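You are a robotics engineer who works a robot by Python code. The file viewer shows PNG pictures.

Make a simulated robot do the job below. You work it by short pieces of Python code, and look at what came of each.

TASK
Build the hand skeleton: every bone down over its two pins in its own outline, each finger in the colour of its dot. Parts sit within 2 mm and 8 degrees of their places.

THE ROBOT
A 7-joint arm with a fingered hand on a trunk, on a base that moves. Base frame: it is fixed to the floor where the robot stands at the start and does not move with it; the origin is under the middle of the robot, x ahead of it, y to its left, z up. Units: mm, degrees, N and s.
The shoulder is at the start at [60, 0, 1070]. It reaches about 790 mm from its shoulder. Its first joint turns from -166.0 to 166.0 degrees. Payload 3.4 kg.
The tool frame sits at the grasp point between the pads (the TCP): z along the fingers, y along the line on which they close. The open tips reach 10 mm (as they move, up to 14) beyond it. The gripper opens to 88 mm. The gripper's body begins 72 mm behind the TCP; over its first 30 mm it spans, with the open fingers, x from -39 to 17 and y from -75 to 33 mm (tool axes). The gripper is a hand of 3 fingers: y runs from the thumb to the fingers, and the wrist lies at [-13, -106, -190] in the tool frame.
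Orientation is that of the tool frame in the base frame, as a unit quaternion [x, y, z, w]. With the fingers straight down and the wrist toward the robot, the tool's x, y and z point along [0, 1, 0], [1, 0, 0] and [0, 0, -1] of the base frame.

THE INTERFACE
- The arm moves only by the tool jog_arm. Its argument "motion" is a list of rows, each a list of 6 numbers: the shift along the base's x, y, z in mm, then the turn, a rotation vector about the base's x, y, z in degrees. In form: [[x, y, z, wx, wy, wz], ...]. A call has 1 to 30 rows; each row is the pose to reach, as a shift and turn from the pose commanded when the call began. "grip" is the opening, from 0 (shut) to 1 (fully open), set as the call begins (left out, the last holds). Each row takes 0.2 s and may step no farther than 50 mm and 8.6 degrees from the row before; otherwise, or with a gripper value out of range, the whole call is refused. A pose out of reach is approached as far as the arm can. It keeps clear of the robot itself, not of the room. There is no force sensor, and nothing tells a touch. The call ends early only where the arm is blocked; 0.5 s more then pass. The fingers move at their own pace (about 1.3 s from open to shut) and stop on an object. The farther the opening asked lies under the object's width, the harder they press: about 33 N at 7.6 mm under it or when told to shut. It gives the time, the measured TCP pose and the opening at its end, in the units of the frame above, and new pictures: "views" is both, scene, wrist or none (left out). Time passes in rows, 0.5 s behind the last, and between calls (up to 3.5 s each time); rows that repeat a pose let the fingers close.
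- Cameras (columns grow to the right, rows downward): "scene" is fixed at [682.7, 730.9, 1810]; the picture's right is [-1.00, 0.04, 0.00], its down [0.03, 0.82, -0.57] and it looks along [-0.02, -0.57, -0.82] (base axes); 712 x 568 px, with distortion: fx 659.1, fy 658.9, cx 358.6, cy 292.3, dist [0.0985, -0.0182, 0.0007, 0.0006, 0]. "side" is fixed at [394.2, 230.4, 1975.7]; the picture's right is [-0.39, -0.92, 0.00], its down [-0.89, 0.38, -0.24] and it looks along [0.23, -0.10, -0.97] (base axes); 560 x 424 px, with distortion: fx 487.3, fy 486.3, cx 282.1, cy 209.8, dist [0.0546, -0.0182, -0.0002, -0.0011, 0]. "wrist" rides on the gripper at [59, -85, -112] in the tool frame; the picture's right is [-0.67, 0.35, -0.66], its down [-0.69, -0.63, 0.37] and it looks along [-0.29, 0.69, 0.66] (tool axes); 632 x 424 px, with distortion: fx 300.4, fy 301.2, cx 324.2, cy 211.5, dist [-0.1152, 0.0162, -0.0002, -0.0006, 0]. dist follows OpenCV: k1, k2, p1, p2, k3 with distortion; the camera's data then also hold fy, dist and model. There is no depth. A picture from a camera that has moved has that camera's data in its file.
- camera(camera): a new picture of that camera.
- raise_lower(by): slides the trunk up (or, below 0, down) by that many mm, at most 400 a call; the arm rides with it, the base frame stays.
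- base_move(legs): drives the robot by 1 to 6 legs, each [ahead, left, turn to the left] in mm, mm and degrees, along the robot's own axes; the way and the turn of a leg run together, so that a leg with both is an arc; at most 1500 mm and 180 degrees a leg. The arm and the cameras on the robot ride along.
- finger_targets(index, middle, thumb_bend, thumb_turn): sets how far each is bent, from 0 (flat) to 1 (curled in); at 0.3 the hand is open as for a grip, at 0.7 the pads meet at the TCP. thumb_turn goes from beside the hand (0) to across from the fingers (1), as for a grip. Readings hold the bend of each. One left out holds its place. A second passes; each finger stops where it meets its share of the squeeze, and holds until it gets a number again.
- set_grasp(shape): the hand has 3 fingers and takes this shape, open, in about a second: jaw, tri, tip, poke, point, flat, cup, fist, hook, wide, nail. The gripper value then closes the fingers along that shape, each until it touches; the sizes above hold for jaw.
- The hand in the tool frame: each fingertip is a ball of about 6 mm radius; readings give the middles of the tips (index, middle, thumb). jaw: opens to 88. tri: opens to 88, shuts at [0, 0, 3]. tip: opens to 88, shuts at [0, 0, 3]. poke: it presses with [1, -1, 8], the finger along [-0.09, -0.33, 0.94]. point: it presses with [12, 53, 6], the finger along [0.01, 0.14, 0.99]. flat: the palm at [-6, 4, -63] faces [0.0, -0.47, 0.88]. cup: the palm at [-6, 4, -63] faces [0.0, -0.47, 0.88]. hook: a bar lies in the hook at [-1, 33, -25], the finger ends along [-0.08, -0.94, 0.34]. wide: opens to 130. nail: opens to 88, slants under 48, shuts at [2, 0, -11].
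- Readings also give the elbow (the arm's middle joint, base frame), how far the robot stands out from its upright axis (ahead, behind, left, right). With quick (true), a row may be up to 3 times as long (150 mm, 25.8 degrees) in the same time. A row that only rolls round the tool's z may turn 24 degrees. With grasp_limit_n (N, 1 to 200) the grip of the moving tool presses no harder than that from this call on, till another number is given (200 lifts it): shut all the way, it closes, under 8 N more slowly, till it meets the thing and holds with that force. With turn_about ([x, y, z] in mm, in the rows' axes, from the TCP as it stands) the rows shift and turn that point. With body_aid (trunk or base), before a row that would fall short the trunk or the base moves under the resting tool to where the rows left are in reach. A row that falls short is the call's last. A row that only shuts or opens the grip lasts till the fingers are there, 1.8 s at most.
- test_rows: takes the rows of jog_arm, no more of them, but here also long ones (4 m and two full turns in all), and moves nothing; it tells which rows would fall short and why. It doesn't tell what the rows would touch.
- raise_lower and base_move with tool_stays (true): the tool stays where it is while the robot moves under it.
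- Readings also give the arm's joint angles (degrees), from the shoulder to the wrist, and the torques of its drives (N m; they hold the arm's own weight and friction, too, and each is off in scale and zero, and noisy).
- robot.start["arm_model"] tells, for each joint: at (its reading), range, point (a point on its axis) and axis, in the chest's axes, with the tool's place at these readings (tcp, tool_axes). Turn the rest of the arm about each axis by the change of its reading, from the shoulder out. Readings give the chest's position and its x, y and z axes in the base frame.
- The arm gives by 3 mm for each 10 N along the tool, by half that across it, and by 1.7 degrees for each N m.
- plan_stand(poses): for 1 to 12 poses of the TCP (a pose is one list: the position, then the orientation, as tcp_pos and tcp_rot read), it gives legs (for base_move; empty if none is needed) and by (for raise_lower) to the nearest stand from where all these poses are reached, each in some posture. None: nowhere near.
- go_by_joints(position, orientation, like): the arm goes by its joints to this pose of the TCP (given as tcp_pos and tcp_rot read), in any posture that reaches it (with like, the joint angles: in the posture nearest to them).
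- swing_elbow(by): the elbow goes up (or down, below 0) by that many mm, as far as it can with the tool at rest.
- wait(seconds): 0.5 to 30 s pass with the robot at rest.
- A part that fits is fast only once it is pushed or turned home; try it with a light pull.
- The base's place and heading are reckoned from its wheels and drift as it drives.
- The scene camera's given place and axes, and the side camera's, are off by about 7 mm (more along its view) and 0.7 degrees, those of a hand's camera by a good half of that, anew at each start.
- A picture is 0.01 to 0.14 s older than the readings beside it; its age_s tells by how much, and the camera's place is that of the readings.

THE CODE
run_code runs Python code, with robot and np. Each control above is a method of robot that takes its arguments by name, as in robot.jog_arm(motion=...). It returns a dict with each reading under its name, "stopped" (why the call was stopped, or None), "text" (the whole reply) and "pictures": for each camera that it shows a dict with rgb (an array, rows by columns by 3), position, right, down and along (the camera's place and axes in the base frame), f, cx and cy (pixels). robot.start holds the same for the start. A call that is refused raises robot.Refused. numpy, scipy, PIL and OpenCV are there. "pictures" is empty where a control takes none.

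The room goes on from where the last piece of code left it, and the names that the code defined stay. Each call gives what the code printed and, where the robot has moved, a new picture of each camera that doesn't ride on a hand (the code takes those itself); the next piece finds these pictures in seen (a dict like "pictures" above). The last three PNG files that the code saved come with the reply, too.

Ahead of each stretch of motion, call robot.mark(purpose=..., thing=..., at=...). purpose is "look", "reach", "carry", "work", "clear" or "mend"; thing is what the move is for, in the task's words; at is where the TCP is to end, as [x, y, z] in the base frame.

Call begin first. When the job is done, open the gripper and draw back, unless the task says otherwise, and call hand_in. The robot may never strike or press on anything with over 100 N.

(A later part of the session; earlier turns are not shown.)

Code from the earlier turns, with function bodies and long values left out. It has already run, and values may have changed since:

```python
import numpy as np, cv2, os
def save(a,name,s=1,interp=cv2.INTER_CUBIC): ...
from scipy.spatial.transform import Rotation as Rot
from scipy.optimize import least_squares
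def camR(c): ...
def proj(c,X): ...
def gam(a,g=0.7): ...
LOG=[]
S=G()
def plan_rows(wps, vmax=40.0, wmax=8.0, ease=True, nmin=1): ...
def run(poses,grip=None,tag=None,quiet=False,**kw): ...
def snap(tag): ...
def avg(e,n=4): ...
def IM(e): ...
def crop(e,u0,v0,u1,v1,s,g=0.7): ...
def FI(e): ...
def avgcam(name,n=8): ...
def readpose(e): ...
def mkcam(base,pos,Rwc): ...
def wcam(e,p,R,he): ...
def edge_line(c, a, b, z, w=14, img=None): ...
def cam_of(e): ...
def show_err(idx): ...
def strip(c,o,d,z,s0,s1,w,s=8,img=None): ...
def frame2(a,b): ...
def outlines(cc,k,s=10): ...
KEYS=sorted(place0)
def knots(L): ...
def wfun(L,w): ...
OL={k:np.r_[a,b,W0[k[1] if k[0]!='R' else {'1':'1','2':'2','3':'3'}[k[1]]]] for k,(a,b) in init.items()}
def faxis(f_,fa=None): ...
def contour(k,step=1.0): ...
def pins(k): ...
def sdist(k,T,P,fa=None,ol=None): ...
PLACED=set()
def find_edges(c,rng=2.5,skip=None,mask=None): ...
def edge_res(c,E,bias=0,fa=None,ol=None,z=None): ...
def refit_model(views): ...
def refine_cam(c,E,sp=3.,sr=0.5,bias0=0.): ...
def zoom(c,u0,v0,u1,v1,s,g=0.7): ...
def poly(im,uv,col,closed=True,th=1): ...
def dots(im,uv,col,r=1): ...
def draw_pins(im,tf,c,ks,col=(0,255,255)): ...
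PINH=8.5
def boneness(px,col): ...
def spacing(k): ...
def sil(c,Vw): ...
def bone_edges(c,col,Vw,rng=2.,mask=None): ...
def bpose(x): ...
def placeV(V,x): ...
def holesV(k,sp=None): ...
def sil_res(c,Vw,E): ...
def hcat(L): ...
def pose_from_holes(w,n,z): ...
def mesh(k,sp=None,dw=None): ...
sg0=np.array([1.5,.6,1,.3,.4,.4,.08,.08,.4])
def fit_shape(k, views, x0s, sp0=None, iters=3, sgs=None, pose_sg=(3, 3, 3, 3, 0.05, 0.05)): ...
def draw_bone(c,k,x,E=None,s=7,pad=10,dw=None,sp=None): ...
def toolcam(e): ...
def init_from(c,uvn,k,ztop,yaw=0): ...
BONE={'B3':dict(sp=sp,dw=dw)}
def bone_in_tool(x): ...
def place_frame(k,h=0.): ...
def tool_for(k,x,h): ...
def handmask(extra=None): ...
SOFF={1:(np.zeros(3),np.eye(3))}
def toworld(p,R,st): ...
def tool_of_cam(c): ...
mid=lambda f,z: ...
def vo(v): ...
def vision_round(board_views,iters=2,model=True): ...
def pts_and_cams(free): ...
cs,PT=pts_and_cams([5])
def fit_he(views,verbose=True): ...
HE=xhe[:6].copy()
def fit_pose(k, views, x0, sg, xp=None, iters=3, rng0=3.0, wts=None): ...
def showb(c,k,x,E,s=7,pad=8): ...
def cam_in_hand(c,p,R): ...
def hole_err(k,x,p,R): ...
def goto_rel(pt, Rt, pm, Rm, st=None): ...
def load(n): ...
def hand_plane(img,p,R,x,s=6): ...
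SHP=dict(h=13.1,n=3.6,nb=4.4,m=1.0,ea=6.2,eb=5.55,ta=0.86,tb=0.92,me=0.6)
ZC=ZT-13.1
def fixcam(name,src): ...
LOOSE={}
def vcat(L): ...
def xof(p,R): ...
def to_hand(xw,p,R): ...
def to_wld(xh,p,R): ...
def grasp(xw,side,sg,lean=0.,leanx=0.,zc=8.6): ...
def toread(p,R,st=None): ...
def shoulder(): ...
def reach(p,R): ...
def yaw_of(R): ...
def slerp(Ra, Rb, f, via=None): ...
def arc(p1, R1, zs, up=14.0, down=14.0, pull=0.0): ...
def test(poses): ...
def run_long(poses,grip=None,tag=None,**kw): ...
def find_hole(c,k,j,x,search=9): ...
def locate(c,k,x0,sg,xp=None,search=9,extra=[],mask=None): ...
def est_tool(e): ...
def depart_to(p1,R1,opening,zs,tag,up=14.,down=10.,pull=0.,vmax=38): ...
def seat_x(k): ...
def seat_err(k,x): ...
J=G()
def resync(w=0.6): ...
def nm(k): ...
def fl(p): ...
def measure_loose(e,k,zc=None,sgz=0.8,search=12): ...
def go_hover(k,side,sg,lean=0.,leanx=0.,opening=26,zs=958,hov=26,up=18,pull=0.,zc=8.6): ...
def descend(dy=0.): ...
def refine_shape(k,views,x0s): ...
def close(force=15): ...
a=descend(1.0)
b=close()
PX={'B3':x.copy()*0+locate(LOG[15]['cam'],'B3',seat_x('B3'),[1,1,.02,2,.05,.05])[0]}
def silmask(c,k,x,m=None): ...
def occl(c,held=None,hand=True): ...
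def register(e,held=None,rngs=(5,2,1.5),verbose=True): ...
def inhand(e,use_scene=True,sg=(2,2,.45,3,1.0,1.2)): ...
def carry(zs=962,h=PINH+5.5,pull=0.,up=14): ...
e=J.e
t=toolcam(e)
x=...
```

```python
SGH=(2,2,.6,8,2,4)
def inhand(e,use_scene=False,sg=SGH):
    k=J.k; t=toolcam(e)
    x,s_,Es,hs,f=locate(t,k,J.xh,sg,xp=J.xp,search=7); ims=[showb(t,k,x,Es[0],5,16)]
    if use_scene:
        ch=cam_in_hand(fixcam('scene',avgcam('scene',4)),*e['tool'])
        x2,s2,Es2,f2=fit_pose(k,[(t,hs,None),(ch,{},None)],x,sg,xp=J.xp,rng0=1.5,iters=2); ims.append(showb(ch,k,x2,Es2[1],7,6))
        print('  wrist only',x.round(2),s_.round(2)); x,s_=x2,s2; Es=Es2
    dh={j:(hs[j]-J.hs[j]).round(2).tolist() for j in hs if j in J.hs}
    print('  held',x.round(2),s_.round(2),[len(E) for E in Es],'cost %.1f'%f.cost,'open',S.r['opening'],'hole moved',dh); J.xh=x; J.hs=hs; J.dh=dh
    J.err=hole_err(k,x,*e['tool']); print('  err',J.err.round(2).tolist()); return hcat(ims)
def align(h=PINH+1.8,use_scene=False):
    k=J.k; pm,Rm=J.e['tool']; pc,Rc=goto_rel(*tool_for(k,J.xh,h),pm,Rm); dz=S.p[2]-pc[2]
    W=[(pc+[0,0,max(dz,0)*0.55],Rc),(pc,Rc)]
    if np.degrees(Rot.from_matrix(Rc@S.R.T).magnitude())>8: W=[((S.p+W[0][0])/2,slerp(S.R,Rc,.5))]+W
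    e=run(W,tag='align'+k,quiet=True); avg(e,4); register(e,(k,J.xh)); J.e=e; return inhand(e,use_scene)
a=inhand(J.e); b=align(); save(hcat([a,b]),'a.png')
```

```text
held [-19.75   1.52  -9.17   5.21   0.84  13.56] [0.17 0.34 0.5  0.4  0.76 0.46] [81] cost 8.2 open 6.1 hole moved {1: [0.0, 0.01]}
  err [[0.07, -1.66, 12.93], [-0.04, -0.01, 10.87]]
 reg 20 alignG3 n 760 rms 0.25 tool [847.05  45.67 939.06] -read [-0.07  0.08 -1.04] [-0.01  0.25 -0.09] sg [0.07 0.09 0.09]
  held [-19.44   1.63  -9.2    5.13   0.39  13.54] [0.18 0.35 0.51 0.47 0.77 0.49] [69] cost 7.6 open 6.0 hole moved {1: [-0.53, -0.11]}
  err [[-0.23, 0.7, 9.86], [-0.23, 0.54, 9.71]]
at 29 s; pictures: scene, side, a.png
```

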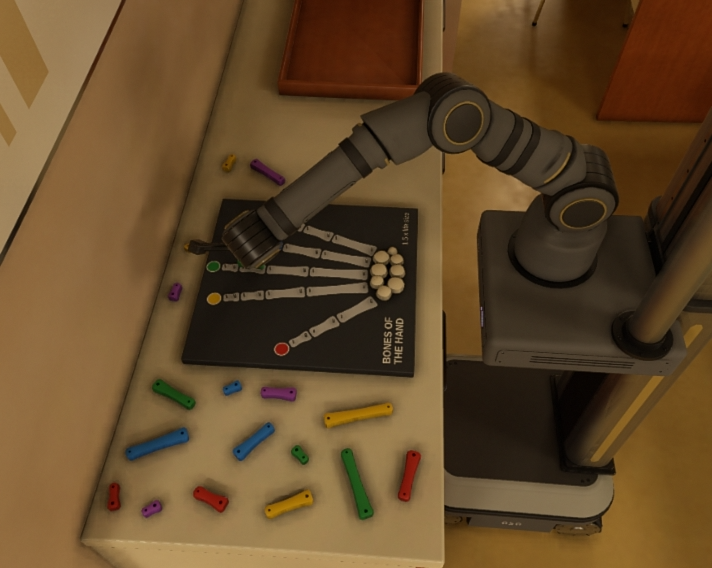

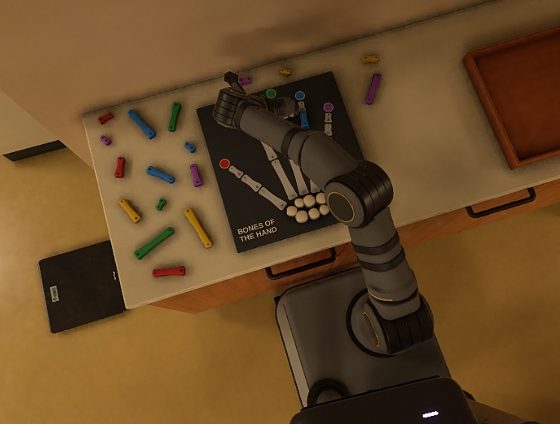

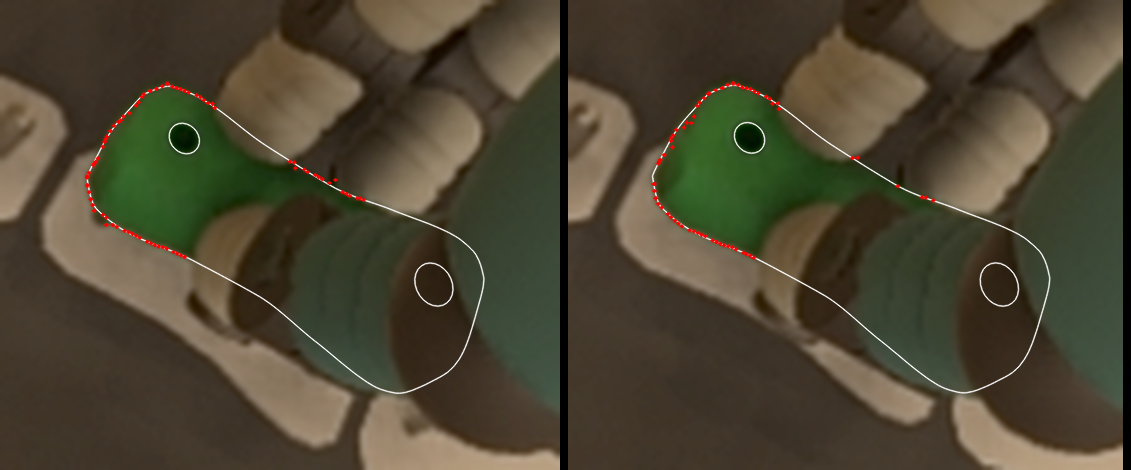

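```python
def insert(hs=(9.4,8,6.3,4.5),off=(0,0)):
    k=J.k; pm,Rm=J.e['tool']; d,n=frame2(*pins(k)); o=np.r_[off[0]*d+off[1]*n,0]
    W=[]
    for h in hs: pt,Rt=tool_for(k,J.xh,h); W.append(goto_rel(pt+o,Rt,pm,Rm))
    x0=J.xh.copy(); e=run(W,tag='ins'+k,quiet=True); avg(e,3); register(e,(k,J.xh)); J.e=e
    print('  tool would give',hole_err(k,x0,*e['tool']).round(2).tolist(),'torq',S.r['joint torques']); im=inhand(e)
    J.ok=J.err[:,2].max()<hs[-1]+1.9 and np.abs(J.err[:,:2]).max()<1.8
    return im
def seat(opening=26):
    k=J.k; pm,Rm=J.e['tool']; h0=J.err[:,2].mean()
    W=[goto_rel(*tool_for(k,J.xh,h),pm,Rm) for h in (h0*0.5,0.3,-0.7)]
    e=run(W,tag='seat'+k,quiet=True); avg(e,2); register(e,(k,J.xh)); J.e=e; im=inhand(e)
    J.ok=J.err[:,2].max()<1.6 and np.abs(J.err[:,:2]).max()<1.8
    return im
def release(opening=26):
    k=J.k; robot.mark(purpose='clear',thing=nm(k),at=fl(S.p+[0,0,18]))
    e=run([(S.p,S.R)],grip=opening/88,tag='rel'+k,quiet=True); avg(e,3); register(e,(k,J.xh)); J.e=e
    x,s_,Es,hs,f=locate(e['cam'],k,seat_x(k),[1,1,1,2,2,2],search=6); print('  free fit',seat_err(k,x),x[4:].round(1),'cost %.1f'%f.cost,len(Es[0]))
    x,s_,Es,hs,f=locate(e['cam'],k,seat_x(k),[1,1,.02,2,.05,.05],search=6); print('  seated fit',seat_err(k,x),'cost %.1f'%f.cost,len(Es[0]),list(hs))
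    PX[k]=x; PLACED.add(k); LOOSE.pop(k,None); return showb(e['cam'],k,x,Es[0],5,22)
ims=[insert()]
if J.ok: ims.append(seat())
if J.ok: ims.append(release())
save(hcat(ims),'a.png')
```

```text
reg 21 insG3 n 728 rms 0.26 tool [846.83  44.27 936.93] -read [-0.27 -0.07 -0.76] [ 0.05  0.25 -0.08] sg [0.08 0.09 0.09]
  tool would give [[-0.21, -0.86, 7.57], [-0.21, -0.77, 7.72]] torq [-0.2, -9.42, 2.23, -3.26, 0.43, -0.37, -0.08]
  held [-20.32   6.44 -10.58   2.91  -2.21  15.81] [0.2  0.3  0.55 0.3  0.73 0.43] [107] cost 22.2 open 0.0 hole moved {1: [-5.65, 7.8]}
  err [[-0.32, 3.98, 6.07], [-0.36, 2.89, 4.97]]
at 31 s; pictures: scene, side, a.png
```

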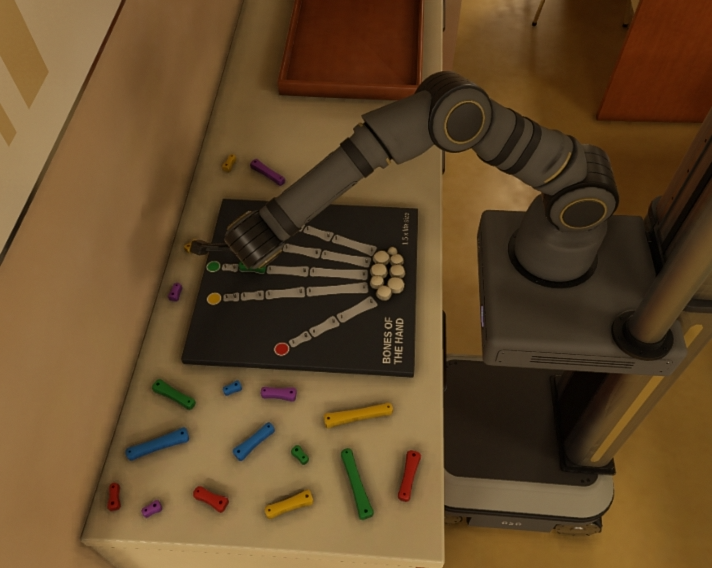

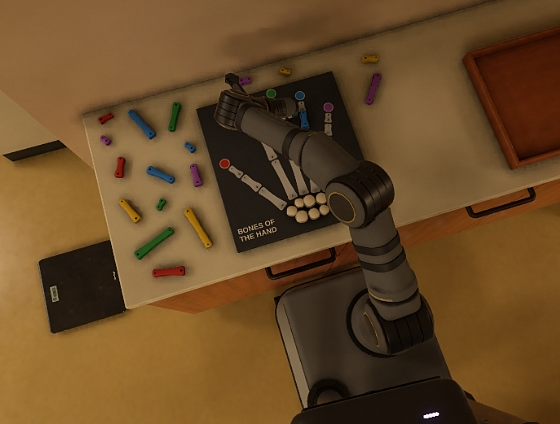

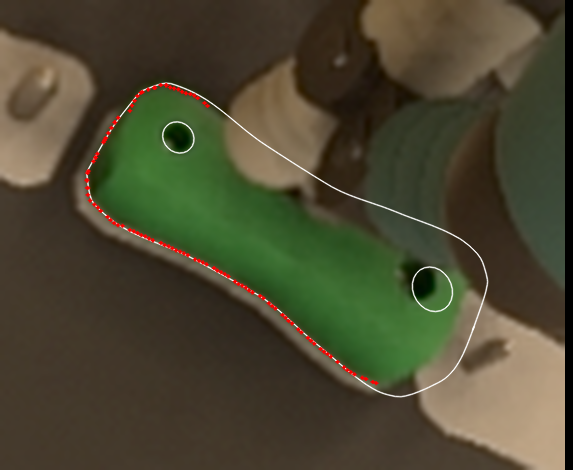

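```python
e=J.e; k='G3'; print(S.r['fingertips'],S.r['bend'])
x,s_,Es,hs,f=locate(e['cam'],k,seat_x(k),[1.5,1.5,3,3,3,3],search=6); print(seat_err(k,x),x[4:],s_,f.cost,hs)
save(hcat([showb(e['cam'],k,x,Es[0],7,25),showb(e['cam'],k,seat_x(k),None,7,25)]),'a.png')
```

```text
[[6.4, -2.3, 1.6], [-9.8, 1.4, 0.7], [-2.2, -0.6, 1.5]] [0.71, 0.72, 0.7, 1.0]
[[-1.09, 0.29, -1.83], [-1.09, -0.23, -1.97]] [1.426 0.252] [0.118 0.137 0.292 0.274 0.718 0.445] 15.938859760261643 {1: array([281.178, 270.893])}
at 31 s; pictures: a.png
```

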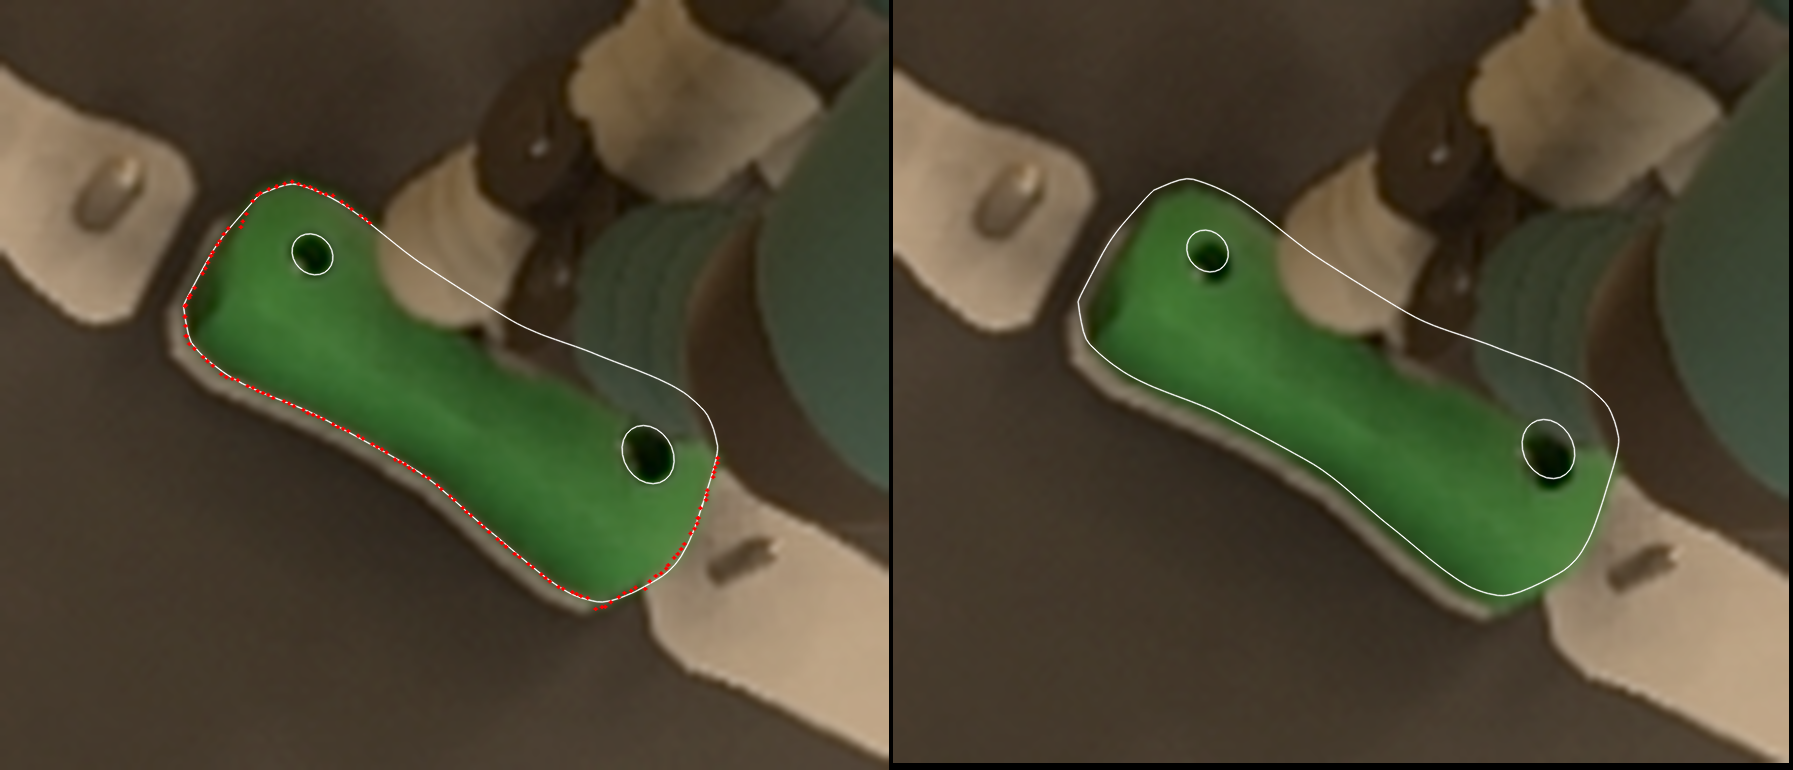

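```python
PX['G3']=locate(e['cam'],'G3',seat_x('G3'),[1,1,.02,2,.05,.05],search=6)[0]; PLACED.add('G3'); LOOSE.pop('G3')
LOOSE['Y3']=pose_from_holes(PT['Y3w'],PT['Y3n'],ZC)
robot.mark(purpose='clear',thing=nm('G3'),at=fl(S.p+[0,0,15]))
a=go_hover('Y3','B',11.5,zc=6.9,up=14,zs=962,pull=15); save(a,'a.png'); save(gam(IM(J.eh)),'b.png',1.5)
```

```text
Y3 yaw -20 reach 524
t 35.2 tcp [ 910.3 -211.7  934.5] err [-0.368  1.954 -0.699] rot [ 0.03  0.16 -0.25] open 26.7 q [43.3, 60.1, 48.4, 60.8, -54.7, 39.6, 20.4] trunk [-543.0, 47.0]
 loose Y3 in hand [   7.6     2.44  -34.65 -180.7     0.13    0.12] d [-0.49  1.12  0.57 -0.94 -0.03  0.01] holes [0] n 85 cost 14.3
at 35 s; pictures: scene, side, a.png, b.png
```

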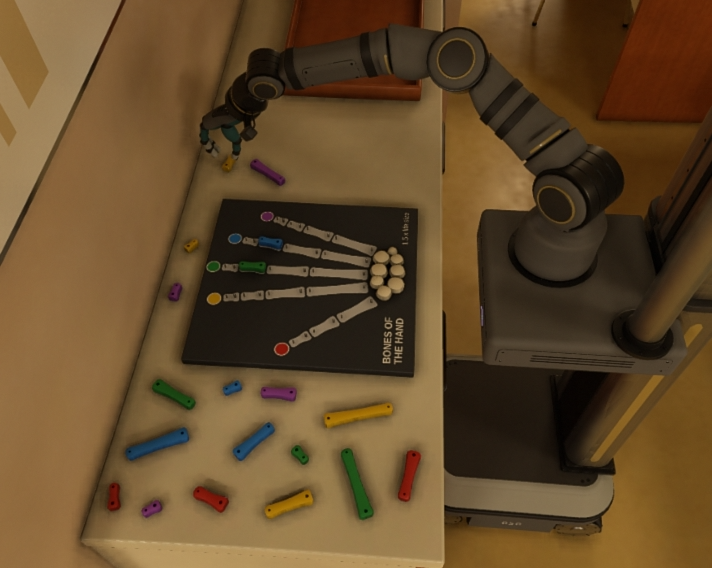

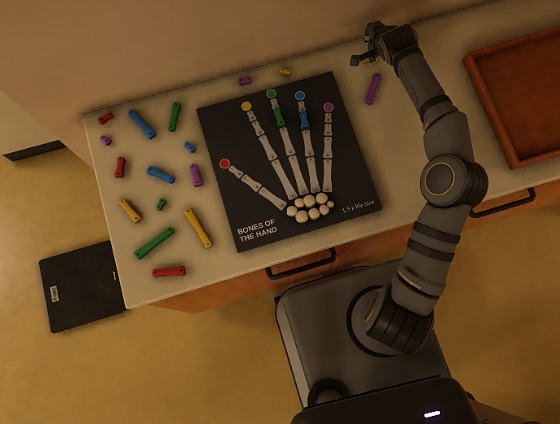

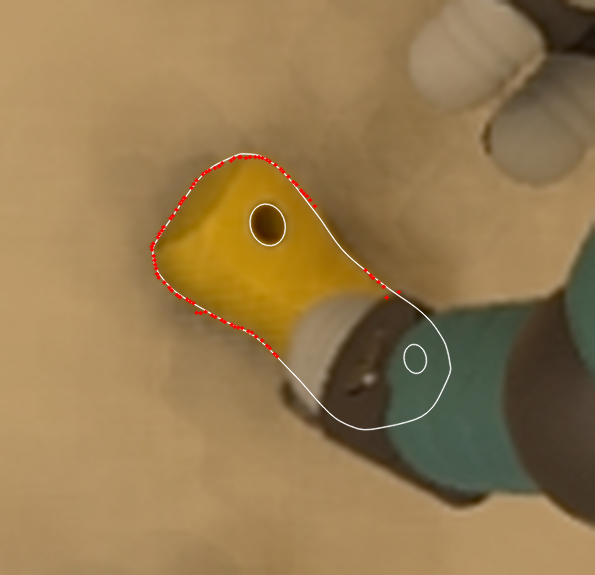

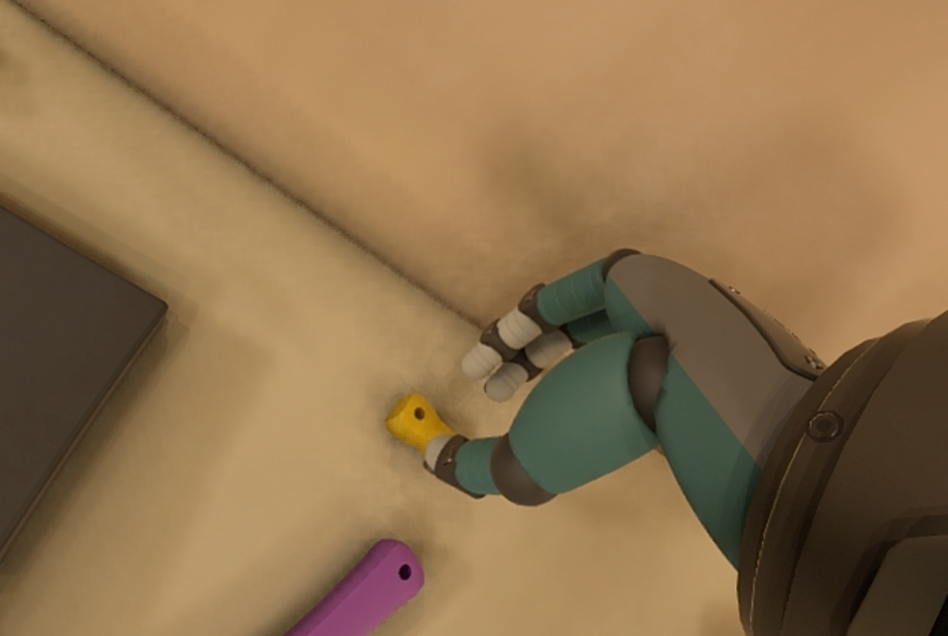

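```python
J.zc=7.1
a=descend(); b=close(10); save(hcat([a,b]),'a.png'); print({a:round(float(b),2) for a,b in BONE['Y3']['sp'].items()})
```

```text
t 36.4 tcp [ 909.4 -214.4  909.6] err [-0.287  1.549 -0.758] rot [-0.02  0.35  0.03] open 26.8 q [42.9, 61.4, 46.0, 62.2, -55.8, 36.3, 22.4] trunk [-543.0, 47.0]
 loose Y3 in hand [  10.16    2.32   -9.43 -179.91    0.09    0.08] d [-0.82  1.01  0.75 -0.64 -0.06 -0.02] holes [0] n 83 cost 14.5
 grip 11.9 [0.64, 0.66, 0.64, 1.0] [[4.5, 12.7, 3.4], [-9.3, 10.0, 3.4], [0.7, -14.3, 2.9]] 
  x [  10.26    1.46   -9.79 -181.89    0.42    0.32] d [ 0.15 -0.67 -0.18 -2.2   0.32  0.24] [0] 89 cost 9.6
{'h': 13.19, 'n': 3.67, 'nb': 4.86, 'm': 1.1, 'ea': 6.11, 'eb': 5.54, 'ta': 0.92, 'tb': 0.92, 'me': 0.3}
at 37 s; pictures: scene, side, a.png
```

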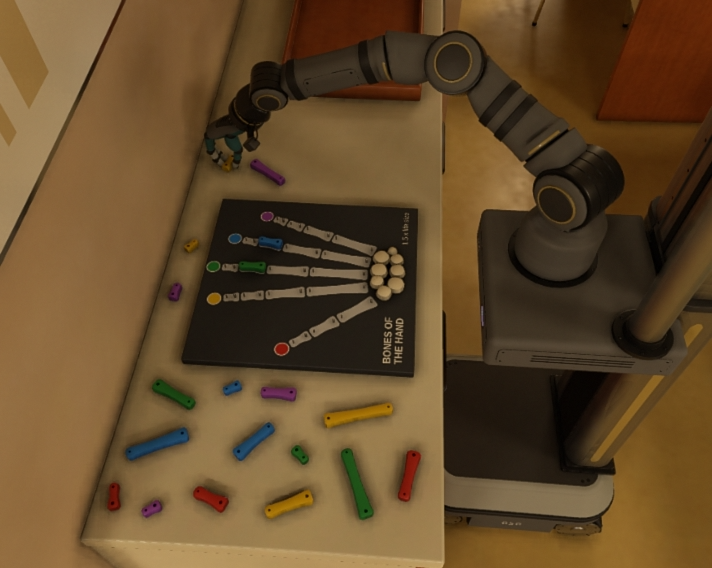

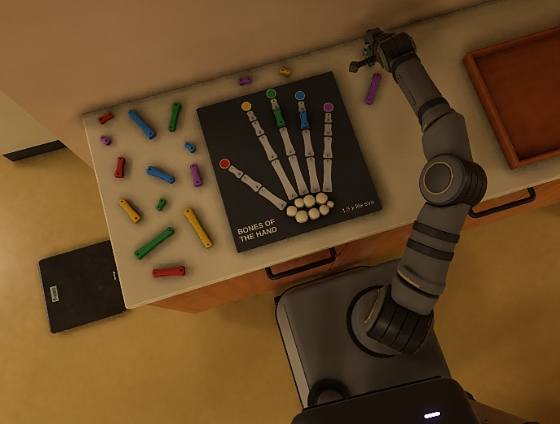

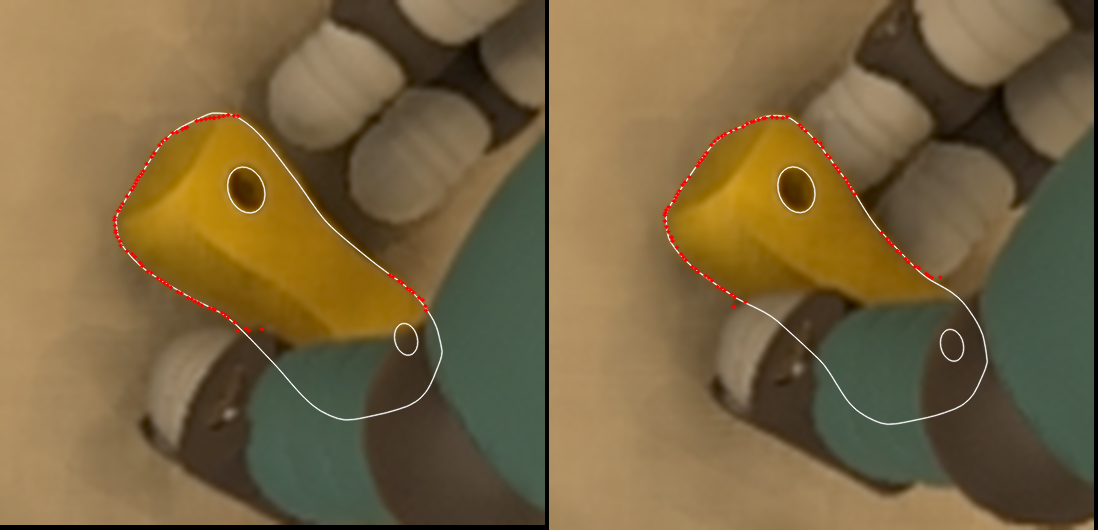

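```python
im=FI(J.eg); print([im[v,u].round().tolist() for u,v in[(290,262),(283,268),(300,275),(270,262),(285,290),(305,250),(312,268)]])
def boneness(px,col):
    R,Gc,B=[px[...,i]+2. for i in range(3)]
    if col=='B': return np.log(B/R)-np.log(0.95)
    if col=='G': return np.minimum(np.log(Gc/R)-np.log(1.25),np.log(Gc/B)-np.log(1.75))
    if col=='R': return np.log(R/Gc)-np.log(2.5)
    if col=='P': return np.minimum(np.log(B/Gc)-np.log(0.95),np.log(R/Gc)-np.log(1.4))
    if col=='Y': return np.minimum(np.log(0.2)-np.log(B/R),np.log(Gc/R)-np.log(0.45))
def bone_edges(c,col,Vw,rng=2.,mask=None):
    img=FI(c); idx,uv,nn=sil(c,Vw); Hh,Ww=img.shape[:2]
    ts=np.arange(-rng-3,rng+3.01,0.125); px=(uv[:,0,None]+nn[:,0,None]*ts).astype(np.float32); py=(uv[:,1,None]+nn[:,1,None]*ts).astype(np.float32)
    pc=cv2.remap(img,px,py,cv2.INTER_CUBIC); bs=boneness(np.clip(pc,0,255),col); bn=bs>0; out=[]
    for j in range(len(idx)):
        if not(4<uv[j,0]<Ww-5 and 4<uv[j,1]<Hh-5): continue
        if mask is not None and mask[int(round(uv[j,1])),int(round(uv[j,0]))]: continue
        tr=np.where(bn[j,:-1]&~bn[j,1:])[0]; tr=tr[(tr>=18)&(tr<len(ts)-19)]
        if len(tr)==0: continue
        i=tr[np.abs(ts[tr]).argmin()]
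        if not bn[j,i-14:i].all() or bn[j,i+10:i+18].any(): continue
        te=None
        for it in range(3):
            F=pc[j,i-15:i-9].mean(0); B=pc[j,i+10:i+16].mean(0); dv=F-B
            al=(pc[j,i-12:i+13]-B)@dv/(dv@dv+1e-6); cr=np.where((al[:-1]>=.5)&(al[1:]<.5))[0]
            if len(cr)==0: te=None; break
            a=cr[np.abs(cr-12).argmin()]; te=ts[i-12+a]+0.125*(al[a]-.5)/(al[a]-al[a+1]); i=int(np.clip(i-12+a,16,len(ts)-17))
        if te is None or np.linalg.norm(dv)<18 or abs(te)>rng+.5: continue
        out.append((idx[j],*(uv[j]+nn[j]*te),*nn[j]))
    return np.array(out).reshape(-1,5)
def fit_pose(k,views,x0,sg,xp=None,iters=3,rng0=3.,wts=None):
    b=BONE.get(k,{}); sp=b.get('sp',SHP); V=mesh(k,sp,b.get('dw')); xp=np.array(x0 if xp is None else xp,float); sg=np.array(sg,float); x=np.r_[x0,np.zeros(len(views))]
    for it in range(iters):
        Es=[bone_edges(c,k[0],placeV(V,x),rng0 if it==0 else 1.5,m) for c,h,m in views]; Vs=[V.reshape(-1,3)[E[:,0].astype(int)] for E in Es]
        def rs(x):
            r=[(x[:6]-xp)/sg,x[6:]/0.25]
            for i,((c,h,m),E,v) in enumerate(zip(views,Es,Vs)):
                if len(E): q=(((proj(c,placeV(v,x))-E[:,1:3])*E[:,3:5]).sum(1)+x[6+i])/0.5; r.append(np.sign(q)*np.sqrt(np.log1p((q/0.8)**2))*0.8)
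                for j,uv in h.items(): r.append((proj(c,placeV(holesV(k,sp)[j],x))[0]-uv)/0.15)
            return np.concatenate(r)
        f=least_squares(rs,x); x=f.x
    return x[:6],np.sqrt(np.diag(np.linalg.inv(f.jac.T@f.jac)))[:6],Es,f
xhe,so_=fit_he([0,1,3,5,9,10,11,12,14,15,19,20,21]); HE=xhe[:6].copy(); SOFF.update(so_)
def zprior_pose():
    k=J.k; P=[toworld(*readpose(e),e['stand']) for e in(J.ed,J.eg)]; p=(P[0][0]+P[1][0])/2; R=Rot.from_matrix([P[0][1],P[1][1]]).mean().as_matrix()
    x0=to_hand(LOOSE[k],p,R); x,s_,Es,hs,f=locate(toolcam(J.ed),k,x0,[3,3,.35,3,.1,.1],search=12); return x,x0,Es,hs,f
x,x0,Es,hs,f=zprior_pose(); print(x,x0,f.x[6:],f.cost)
t=toolcam(J.eg); xg,s_,Eg,hs,f=locate(t,'Y3',x,[2.5,2.5,.2,4,.6,.6]); print(xg,s_,f.x[6:],f.cost)
save(hcat([showb(toolcam(J.ed),'Y3',x,Es[0],7,12),showb(t,'Y3',xg,Eg[0],7,12)]),'a.png')
```

```text
[[181.0, 120.0, 13.0], [144.0, 95.0, 8.0], [100.0, 61.0, 0.0], [131.0, 97.0, 55.0], [72.0, 54.0, 30.0], [117.0, 75.0, 12.0], [114.0, 69.0, 4.0]]
0 start [-0.04 -0.03 -1.26] [ 0.02 -0.27 -0.02]
1 s1 [ 0.06 -0.97  0.06] [ 0.01 -0.07  0.01]
3 in1b [-0.09  0.34 -0.24] [-0.06 -0.16  0.06]
5 hovB3b [ 0.34  0.65 -0.08] [-0.07 -0.08  0.01]
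9 hovPlaceB3 [-0.08 -0.63  0.13] [ 0.06 -0.12 -0.01]
10 alignB3 [-0.2   0.06 -0.19] [ 0.03 -0.02  0.  ]
11 insB3 [ 0.65 -0.27  0.48] [ 0.1  -0.11 -0.03]
12 seatB3 [-0.35  0.22  0.36] [ 0.03 -0.1   0.03]
14 pullB3 [ 0.02 -0.18  0.85] [ 0.05 -0.02  0.01]
15 relB3 [-0.98 -0.06  0.23] [0.09 0.01 0.02]
19 overG3 [ 0.74  1.06 -0.21] [-0.09  0.07  0.02]
20 alignG3 [ 0.16  0.24 -0.69] [-0.02  0.21 -0.09]
21 insG3 [-0.04 -0.04 -0.32] [ 0.04  0.21 -0.08]
[[-0.3, -0.5], [0.3, -0.1], [-1.7, 0.6], [0.8, -0.1], [-0.5, -0.0], [-0.6, 0.1]]
he [ 3.156 -3.381 -9.219 -0.303  0.535  0.873] [0.54  0.501 0.649 0.096 0.068 0.11 ] 
z,scale [-0.058 -0.001] [0.6   0.002] stands [-2.633 -2.217 -0.622  2.69  -1.737 -0.762]
[   9.333    1.351  -10.581 -179.409    0.183    0.118] [  11.17     0.629  -10.591 -178.934    0.177    0.119] [0.112] 11.746866316978895
[   9.624    0.883  -10.603 -181.424    0.317    0.409] [0.11  0.161 0.198 0.543 0.489 0.397] [-0.113] 10.078791402730431
at 37 s; pictures: a.png
```

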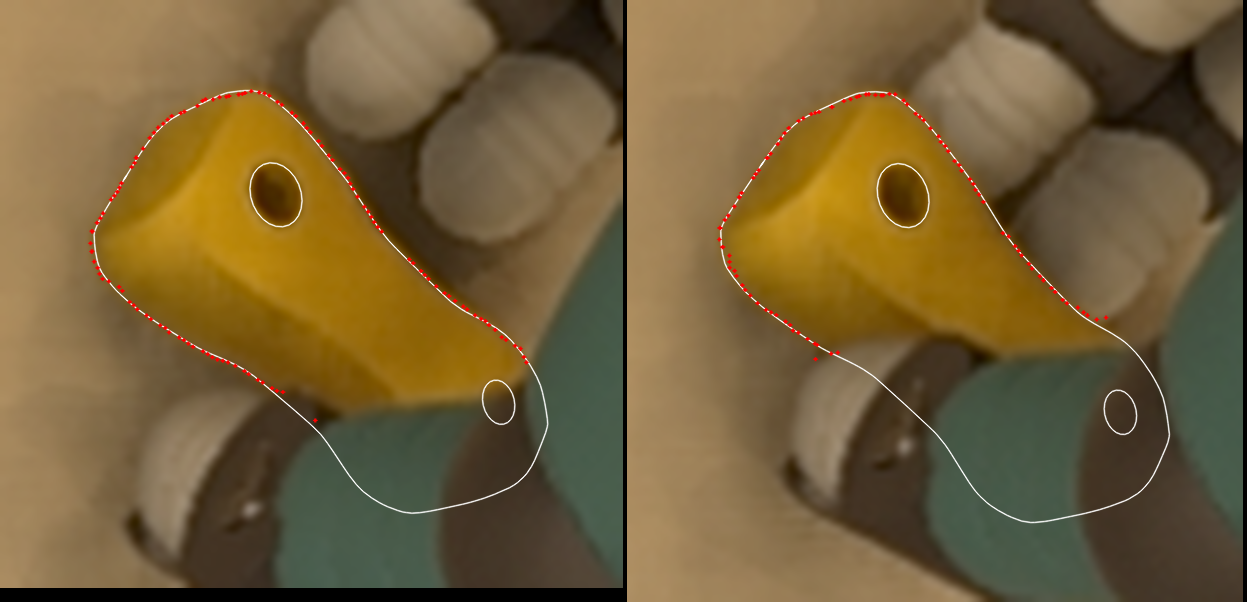

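```python
def close(force=10):
    k=J.k
    xs=refine_shape(k,[(toolcam(J.eh),0,J.hs_h),(toolcam(J.ed),1,J.hs_d)],[J.xhov,J.xdown])
    run([(S.p,S.R)],grip=0,grasp_limit_n=force,quiet=True); e=snap('grip'+k); avg(e,3); J.eg=e; t=toolcam(e)
    J.xdown=zprior_pose()[0]
    x,s_,Es,hs,f=locate(t,k,J.xdown,[2.5,2.5,.2,4,.6,.6],search=10); J.xh=x; J.hs=hs
    print(' grip',S.r['opening'],S.r['bend'],S.r['fingertips'],'\n  x',x.round(2),'d',(x-J.xdown).round(2),list(hs),len(Es[0]),'cost %.1f'%f.cost)
    return showb(t,k,x,Es[0],5,22)
J.xh=xg; J.hs=hs; SGH=(2,2,.4,8,1.5,3)
def inhand(e,use_scene=False,sg=None):
    k=J.k; t=toolcam(e); sg=sg or SGH
    x,s_,Es,hs,f=locate(t,k,J.xh,sg,xp=J.xp,search=7); ims=[showb(t,k,x,Es[0],5,16)]
    if use_scene:
        ch=cam_in_hand(fixcam('scene',avgcam('scene',4)),*e['tool'])
        x2,s2,Es2,f2=fit_pose(k,[(t,hs,None),(ch,{},None)],x,sg,xp=J.xp,rng0=1.5,iters=2); ims.append(showb(ch,k,x2,Es2[1],7,6))
        print('  wrist only',x.round(2),s_.round(2)); x,s_=x2,s2; Es=Es2
    dh={j:(hs[j]-J.hs[j]).round(2).tolist() for j in hs if j in J.hs}
    print('  held',x.round(2),s_.round(2),[len(E) for E in Es],'cost %.1f'%f.cost,'open',S.r['opening'],'hole moved',dh); J.xh=x; J.hs=hs; J.dh=dh
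    J.err=hole_err(k,x,*e['tool']); print('  err',J.err.round(2).tolist()); return hcat(ims)
save(carry(pull=30),'a.png'); save(gam(IM(J.e)),'b.png',1.5); print(S.r['fingertips'],S.r['elbow'])
```

```text
Y3 place yaw 95 reach 532
t 41.3 tcp [837.6 108.1 938.8] err [ 0.164  0.142 -1.723] rot [ 0.08 -0.04 -0.35] open 7.9 q [29.2, 79.0, 84.3, 58.5, -42.4, 79.5, -74.7] trunk [-543.0, 47.0]
 reg 25 overY3 n 1252 rms 0.23 tool [839.93 104.97 939.19] -read [-1.32 -1.48  0.36] [ 0.18 -0.05 -0.03] sg [0.05 0.04 0.04]
  held [  10.09    0.8   -10.57 -184.18   -1.88   -0.38] [0.21 0.29 0.38 1.31 0.79 0.76] [61] cost 8.1 open 7.9 hole moved {0: [-0.24, -1.73]}
  err [[-1.46, -0.51, 12.74], [-1.5, -1.85, 13.12]]
[[4.7, 10.7, 3.8], [-9.2, 8.9, 3.2], [0.0, -11.8, 2.0]] [560.3, -90.7, 1117.9]
at 41 s; pictures: scene, side, a.png, b.png
```

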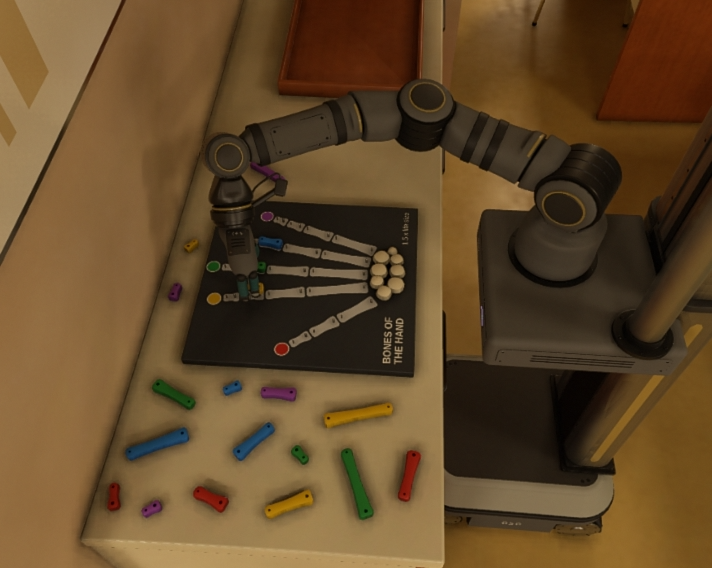

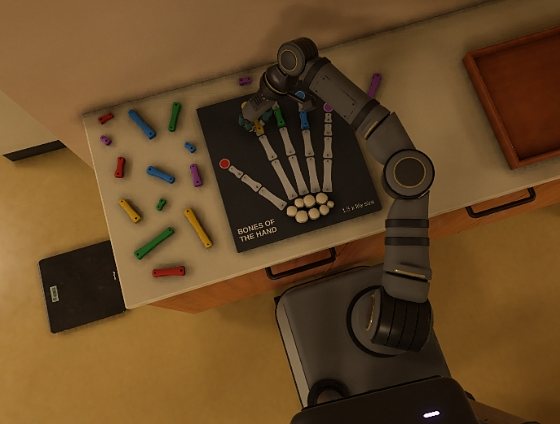

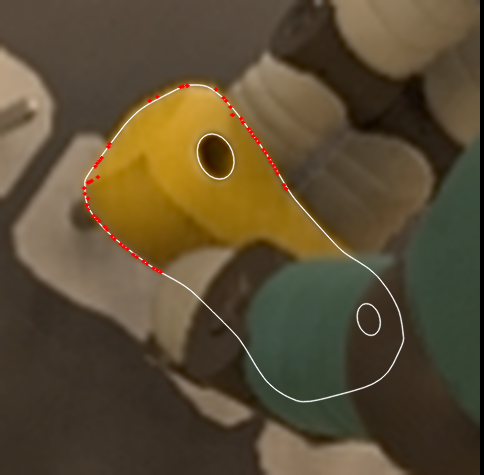

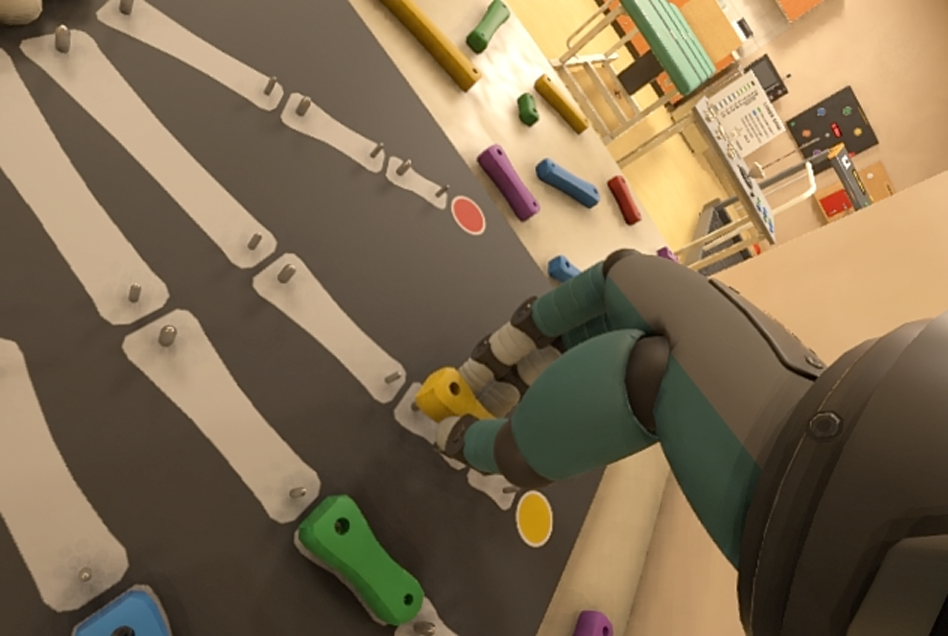

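```python
THR={'Y':(0,-0.4,0.4),'G':(0,-0.15),'B':(0,-0.1),'R':(0,-0.3),'P':(0,-0.08)}
def bone_edges(c,col,Vw,rng=2.,mask=None):
    img=FI(c); idx,uv,nn=sil(c,Vw); Hh,Ww=img.shape[:2]
    ts=np.arange(-rng-3,rng+3.01,0.125); px=(uv[:,0,None]+nn[:,0,None]*ts).astype(np.float32); py=(uv[:,1,None]+nn[:,1,None]*ts).astype(np.float32)
    pc=cv2.remap(img,px,py,cv2.INTER_CUBIC); bs=boneness(np.clip(pc,0,255),col); out=[]
    for j in range(len(idx)):
        if not(4<uv[j,0]<Ww-5 and 4<uv[j,1]<Hh-5): continue
        if mask is not None and mask[int(round(uv[j,1])),int(round(uv[j,0]))]: continue
        for thr in THR[col]:
            bn=bs[j]>thr; tr=np.where(bn[:-1]&~bn[1:])[0]; tr=tr[(tr>=18)&(tr<len(ts)-19)]
            if len(tr)==0: continue
            i=tr[np.abs(ts[tr]).argmin()]
            if not bn[i-14:i].all() or bn[i+10:i+18].any() or bs[j,i-14:i-8].mean()-bs[j,i+10:i+18].mean()<(0.3 if col=='Y' else 0.15): continue
            te=None
            for it in range(3):
                F=pc[j,i-15:i-9].mean(0); B=pc[j,i+10:i+16].mean(0); dv=F-B
                al=(pc[j,i-12:i+13]-B)@dv/(dv@dv+1e-6); cr=np.where((al[:-1]>=.5)&(al[1:]<.5))[0]
                if len(cr)==0: te=None; break
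                a=cr[np.abs(cr-12).argmin()]; te=ts[i-12+a]+0.125*(al[a]-.5)/(al[a]-al[a+1]); i=int(np.clip(i-12+a,16,len(ts)-17))
            if te is None or np.linalg.norm(dv)<18 or abs(te)>rng+.5: continue
            out.append((idx[j],*(uv[j]+nn[j]*te),*nn[j])); break
    return np.array(out).reshape(-1,5)
L_old={k:OL[k][1]-OL[k][0] for k in KEYS}; pin_old={k:pins(k) for k in KEYS}
BVS=['scene','side',0,1,3,9,19,25]
vision_round(BVS,3)
print({k:np.abs(pins(k)-pin_old[k]).max().round(2) for k in KEYS})
for i in (10,11,12,14,15,20,21): LOG[i]['cam']=refine_cam(LOG[i]['cam'],LOG[i]['E'],2,.3)[0]
xhe,so_=fit_he([0,1,3,5,9,10,11,12,14,15,19,20,21,25]); HE=xhe[:6].copy(); SOFF.update(so_)
e=J.e; e['tool']=tool_of_cam(e['cam'])
J.xdown=zprior_pose()[0]; J.xp=locate(toolcam(J.eg),'Y3',J.xdown,[2.5,2.5,.2,4,.6,.6])[0]; print(J.xp); J.xh=J.xp.copy()
a=inhand(e)
x,s_,Es,hs,f=locate(e['cam'],'G3',seat_x('G3'),[1,1,2,2,2,2],search=6); print('G3',seat_err('G3',x),x[4:],f.cost,list(hs))
save(hcat([a,showb(e['cam'],'G3',x,Es[0],5)]),'a.png')
c=e['cam']; im,tf=zoom(c,0,0,330,400,4); draw_pins(im,tf,c,[k for k in KEYS if k not in PLACED and k[0] in 'RYGB']); save(im,'b.png')
```

```text
{'scene': np.float64(0.13), 'side': np.float64(0.1), 0: np.float64(0.1), 1: np.float64(0.1), 3: np.float64(0.13), 9: np.float64(0.19), 19: np.float64(0.18), 25: np.float64(0.15)}
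{'B1': np.float64(0.03), 'B2': np.float64(0.02), 'B3': np.float64(0.04), 'B4': np.float64(0.03), 'G1': np.float64(0.14), 'G2': np.float64(0.08), 'G3': np.float64(0.07), 'G4': np.float64(0.08), 'P1': np.float64(0.04), 'P2': np.float64(0.04), 'P3': np.float64(0.04), 'P4': np.float64(0.03), 'R1': np.float64(0.41), 'R2': np.float64(0.22), 'R3': np.float64(0.13), 'Y1': np.float64(0.63), 'Y2': np.float64(0.29), 'Y3': np.float64(0.3), 'Y4': np.float64(0.13)}
0 start [-0.04 -0.02 -0.64] [ 0.03 -0.22 -0.01]
1 s1 [ 0.62 -0.51  0.63] [ 0.   -0.02  0.03]
3 in1b [-0.09  0.56 -0.26] [-0.08 -0.17  0.05]
5 hovB3b [-0.28  0.72 -0.15] [-0.07 -0.07  0.02]
9 hovPlaceB3 [-0.1  -0.64  0.02] [ 0.06 -0.1  -0.03]
10 alignB3 [-0.25  0.11 -0.32] [ 0.02 -0.01 -0.01]
11 insB3 [ 0.59 -0.21  0.34] [ 0.1  -0.1  -0.04]
12 seatB3 [-0.4   0.26  0.22] [ 0.04 -0.09  0.02]
14 pullB3 [-0.02 -0.15  0.71] [ 0.06 -0.01 -0.  ]
15 relB3 [-1.03 -0.02  0.08] [0.09 0.02 0.01]
19 overG3 [ 0.82  1.   -0.14] [-0.08  0.01  0.05]
20 alignG3 [ 0.14  0.2  -0.61] [-0.    0.11 -0.06]
21 insG3 [-0.06 -0.06 -0.29] [ 0.04  0.11 -0.05]
25 overY3 [-0.04 -0.5   0.04] [0.15 0.01 0.01]
[[-0.3, -0.4], [0.3, -0.3], [-1.2, 0.3], [0.7, 0.0], [-0.7, -0.0], [0.4, -0.6]]
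he [  3.961  -3.9   -10.044  -0.169   0.466   0.729] [0.312 0.393 0.547 0.071 0.052 0.082] 
z,scale [-0.568 -0.002] [0.552 0.002] stands [-3.101 -1.544 -0.401  2.069 -2.414 -0.56 ]
[  10.068    1.363  -10.111 -181.273    0.308    0.611]
  held [  10.72    1.29  -10.1  -182.58   -2.11    0.82] [0.18 0.28 0.38 0.65 0.76 0.54] [88] cost 10.8 open 7.9 hole moved {0: [0.0, -0.01]}
  err [[-1.27, -0.26, 12.29], [-1.28, -0.81, 12.13]]
G3 [[-0.41, 0.34, -2.1], [-0.42, -0.07, -2.33]] [-1.695  0.425] 27.756529775415714 [0, 1]
at 41 s; pictures: a.png, b.png
```

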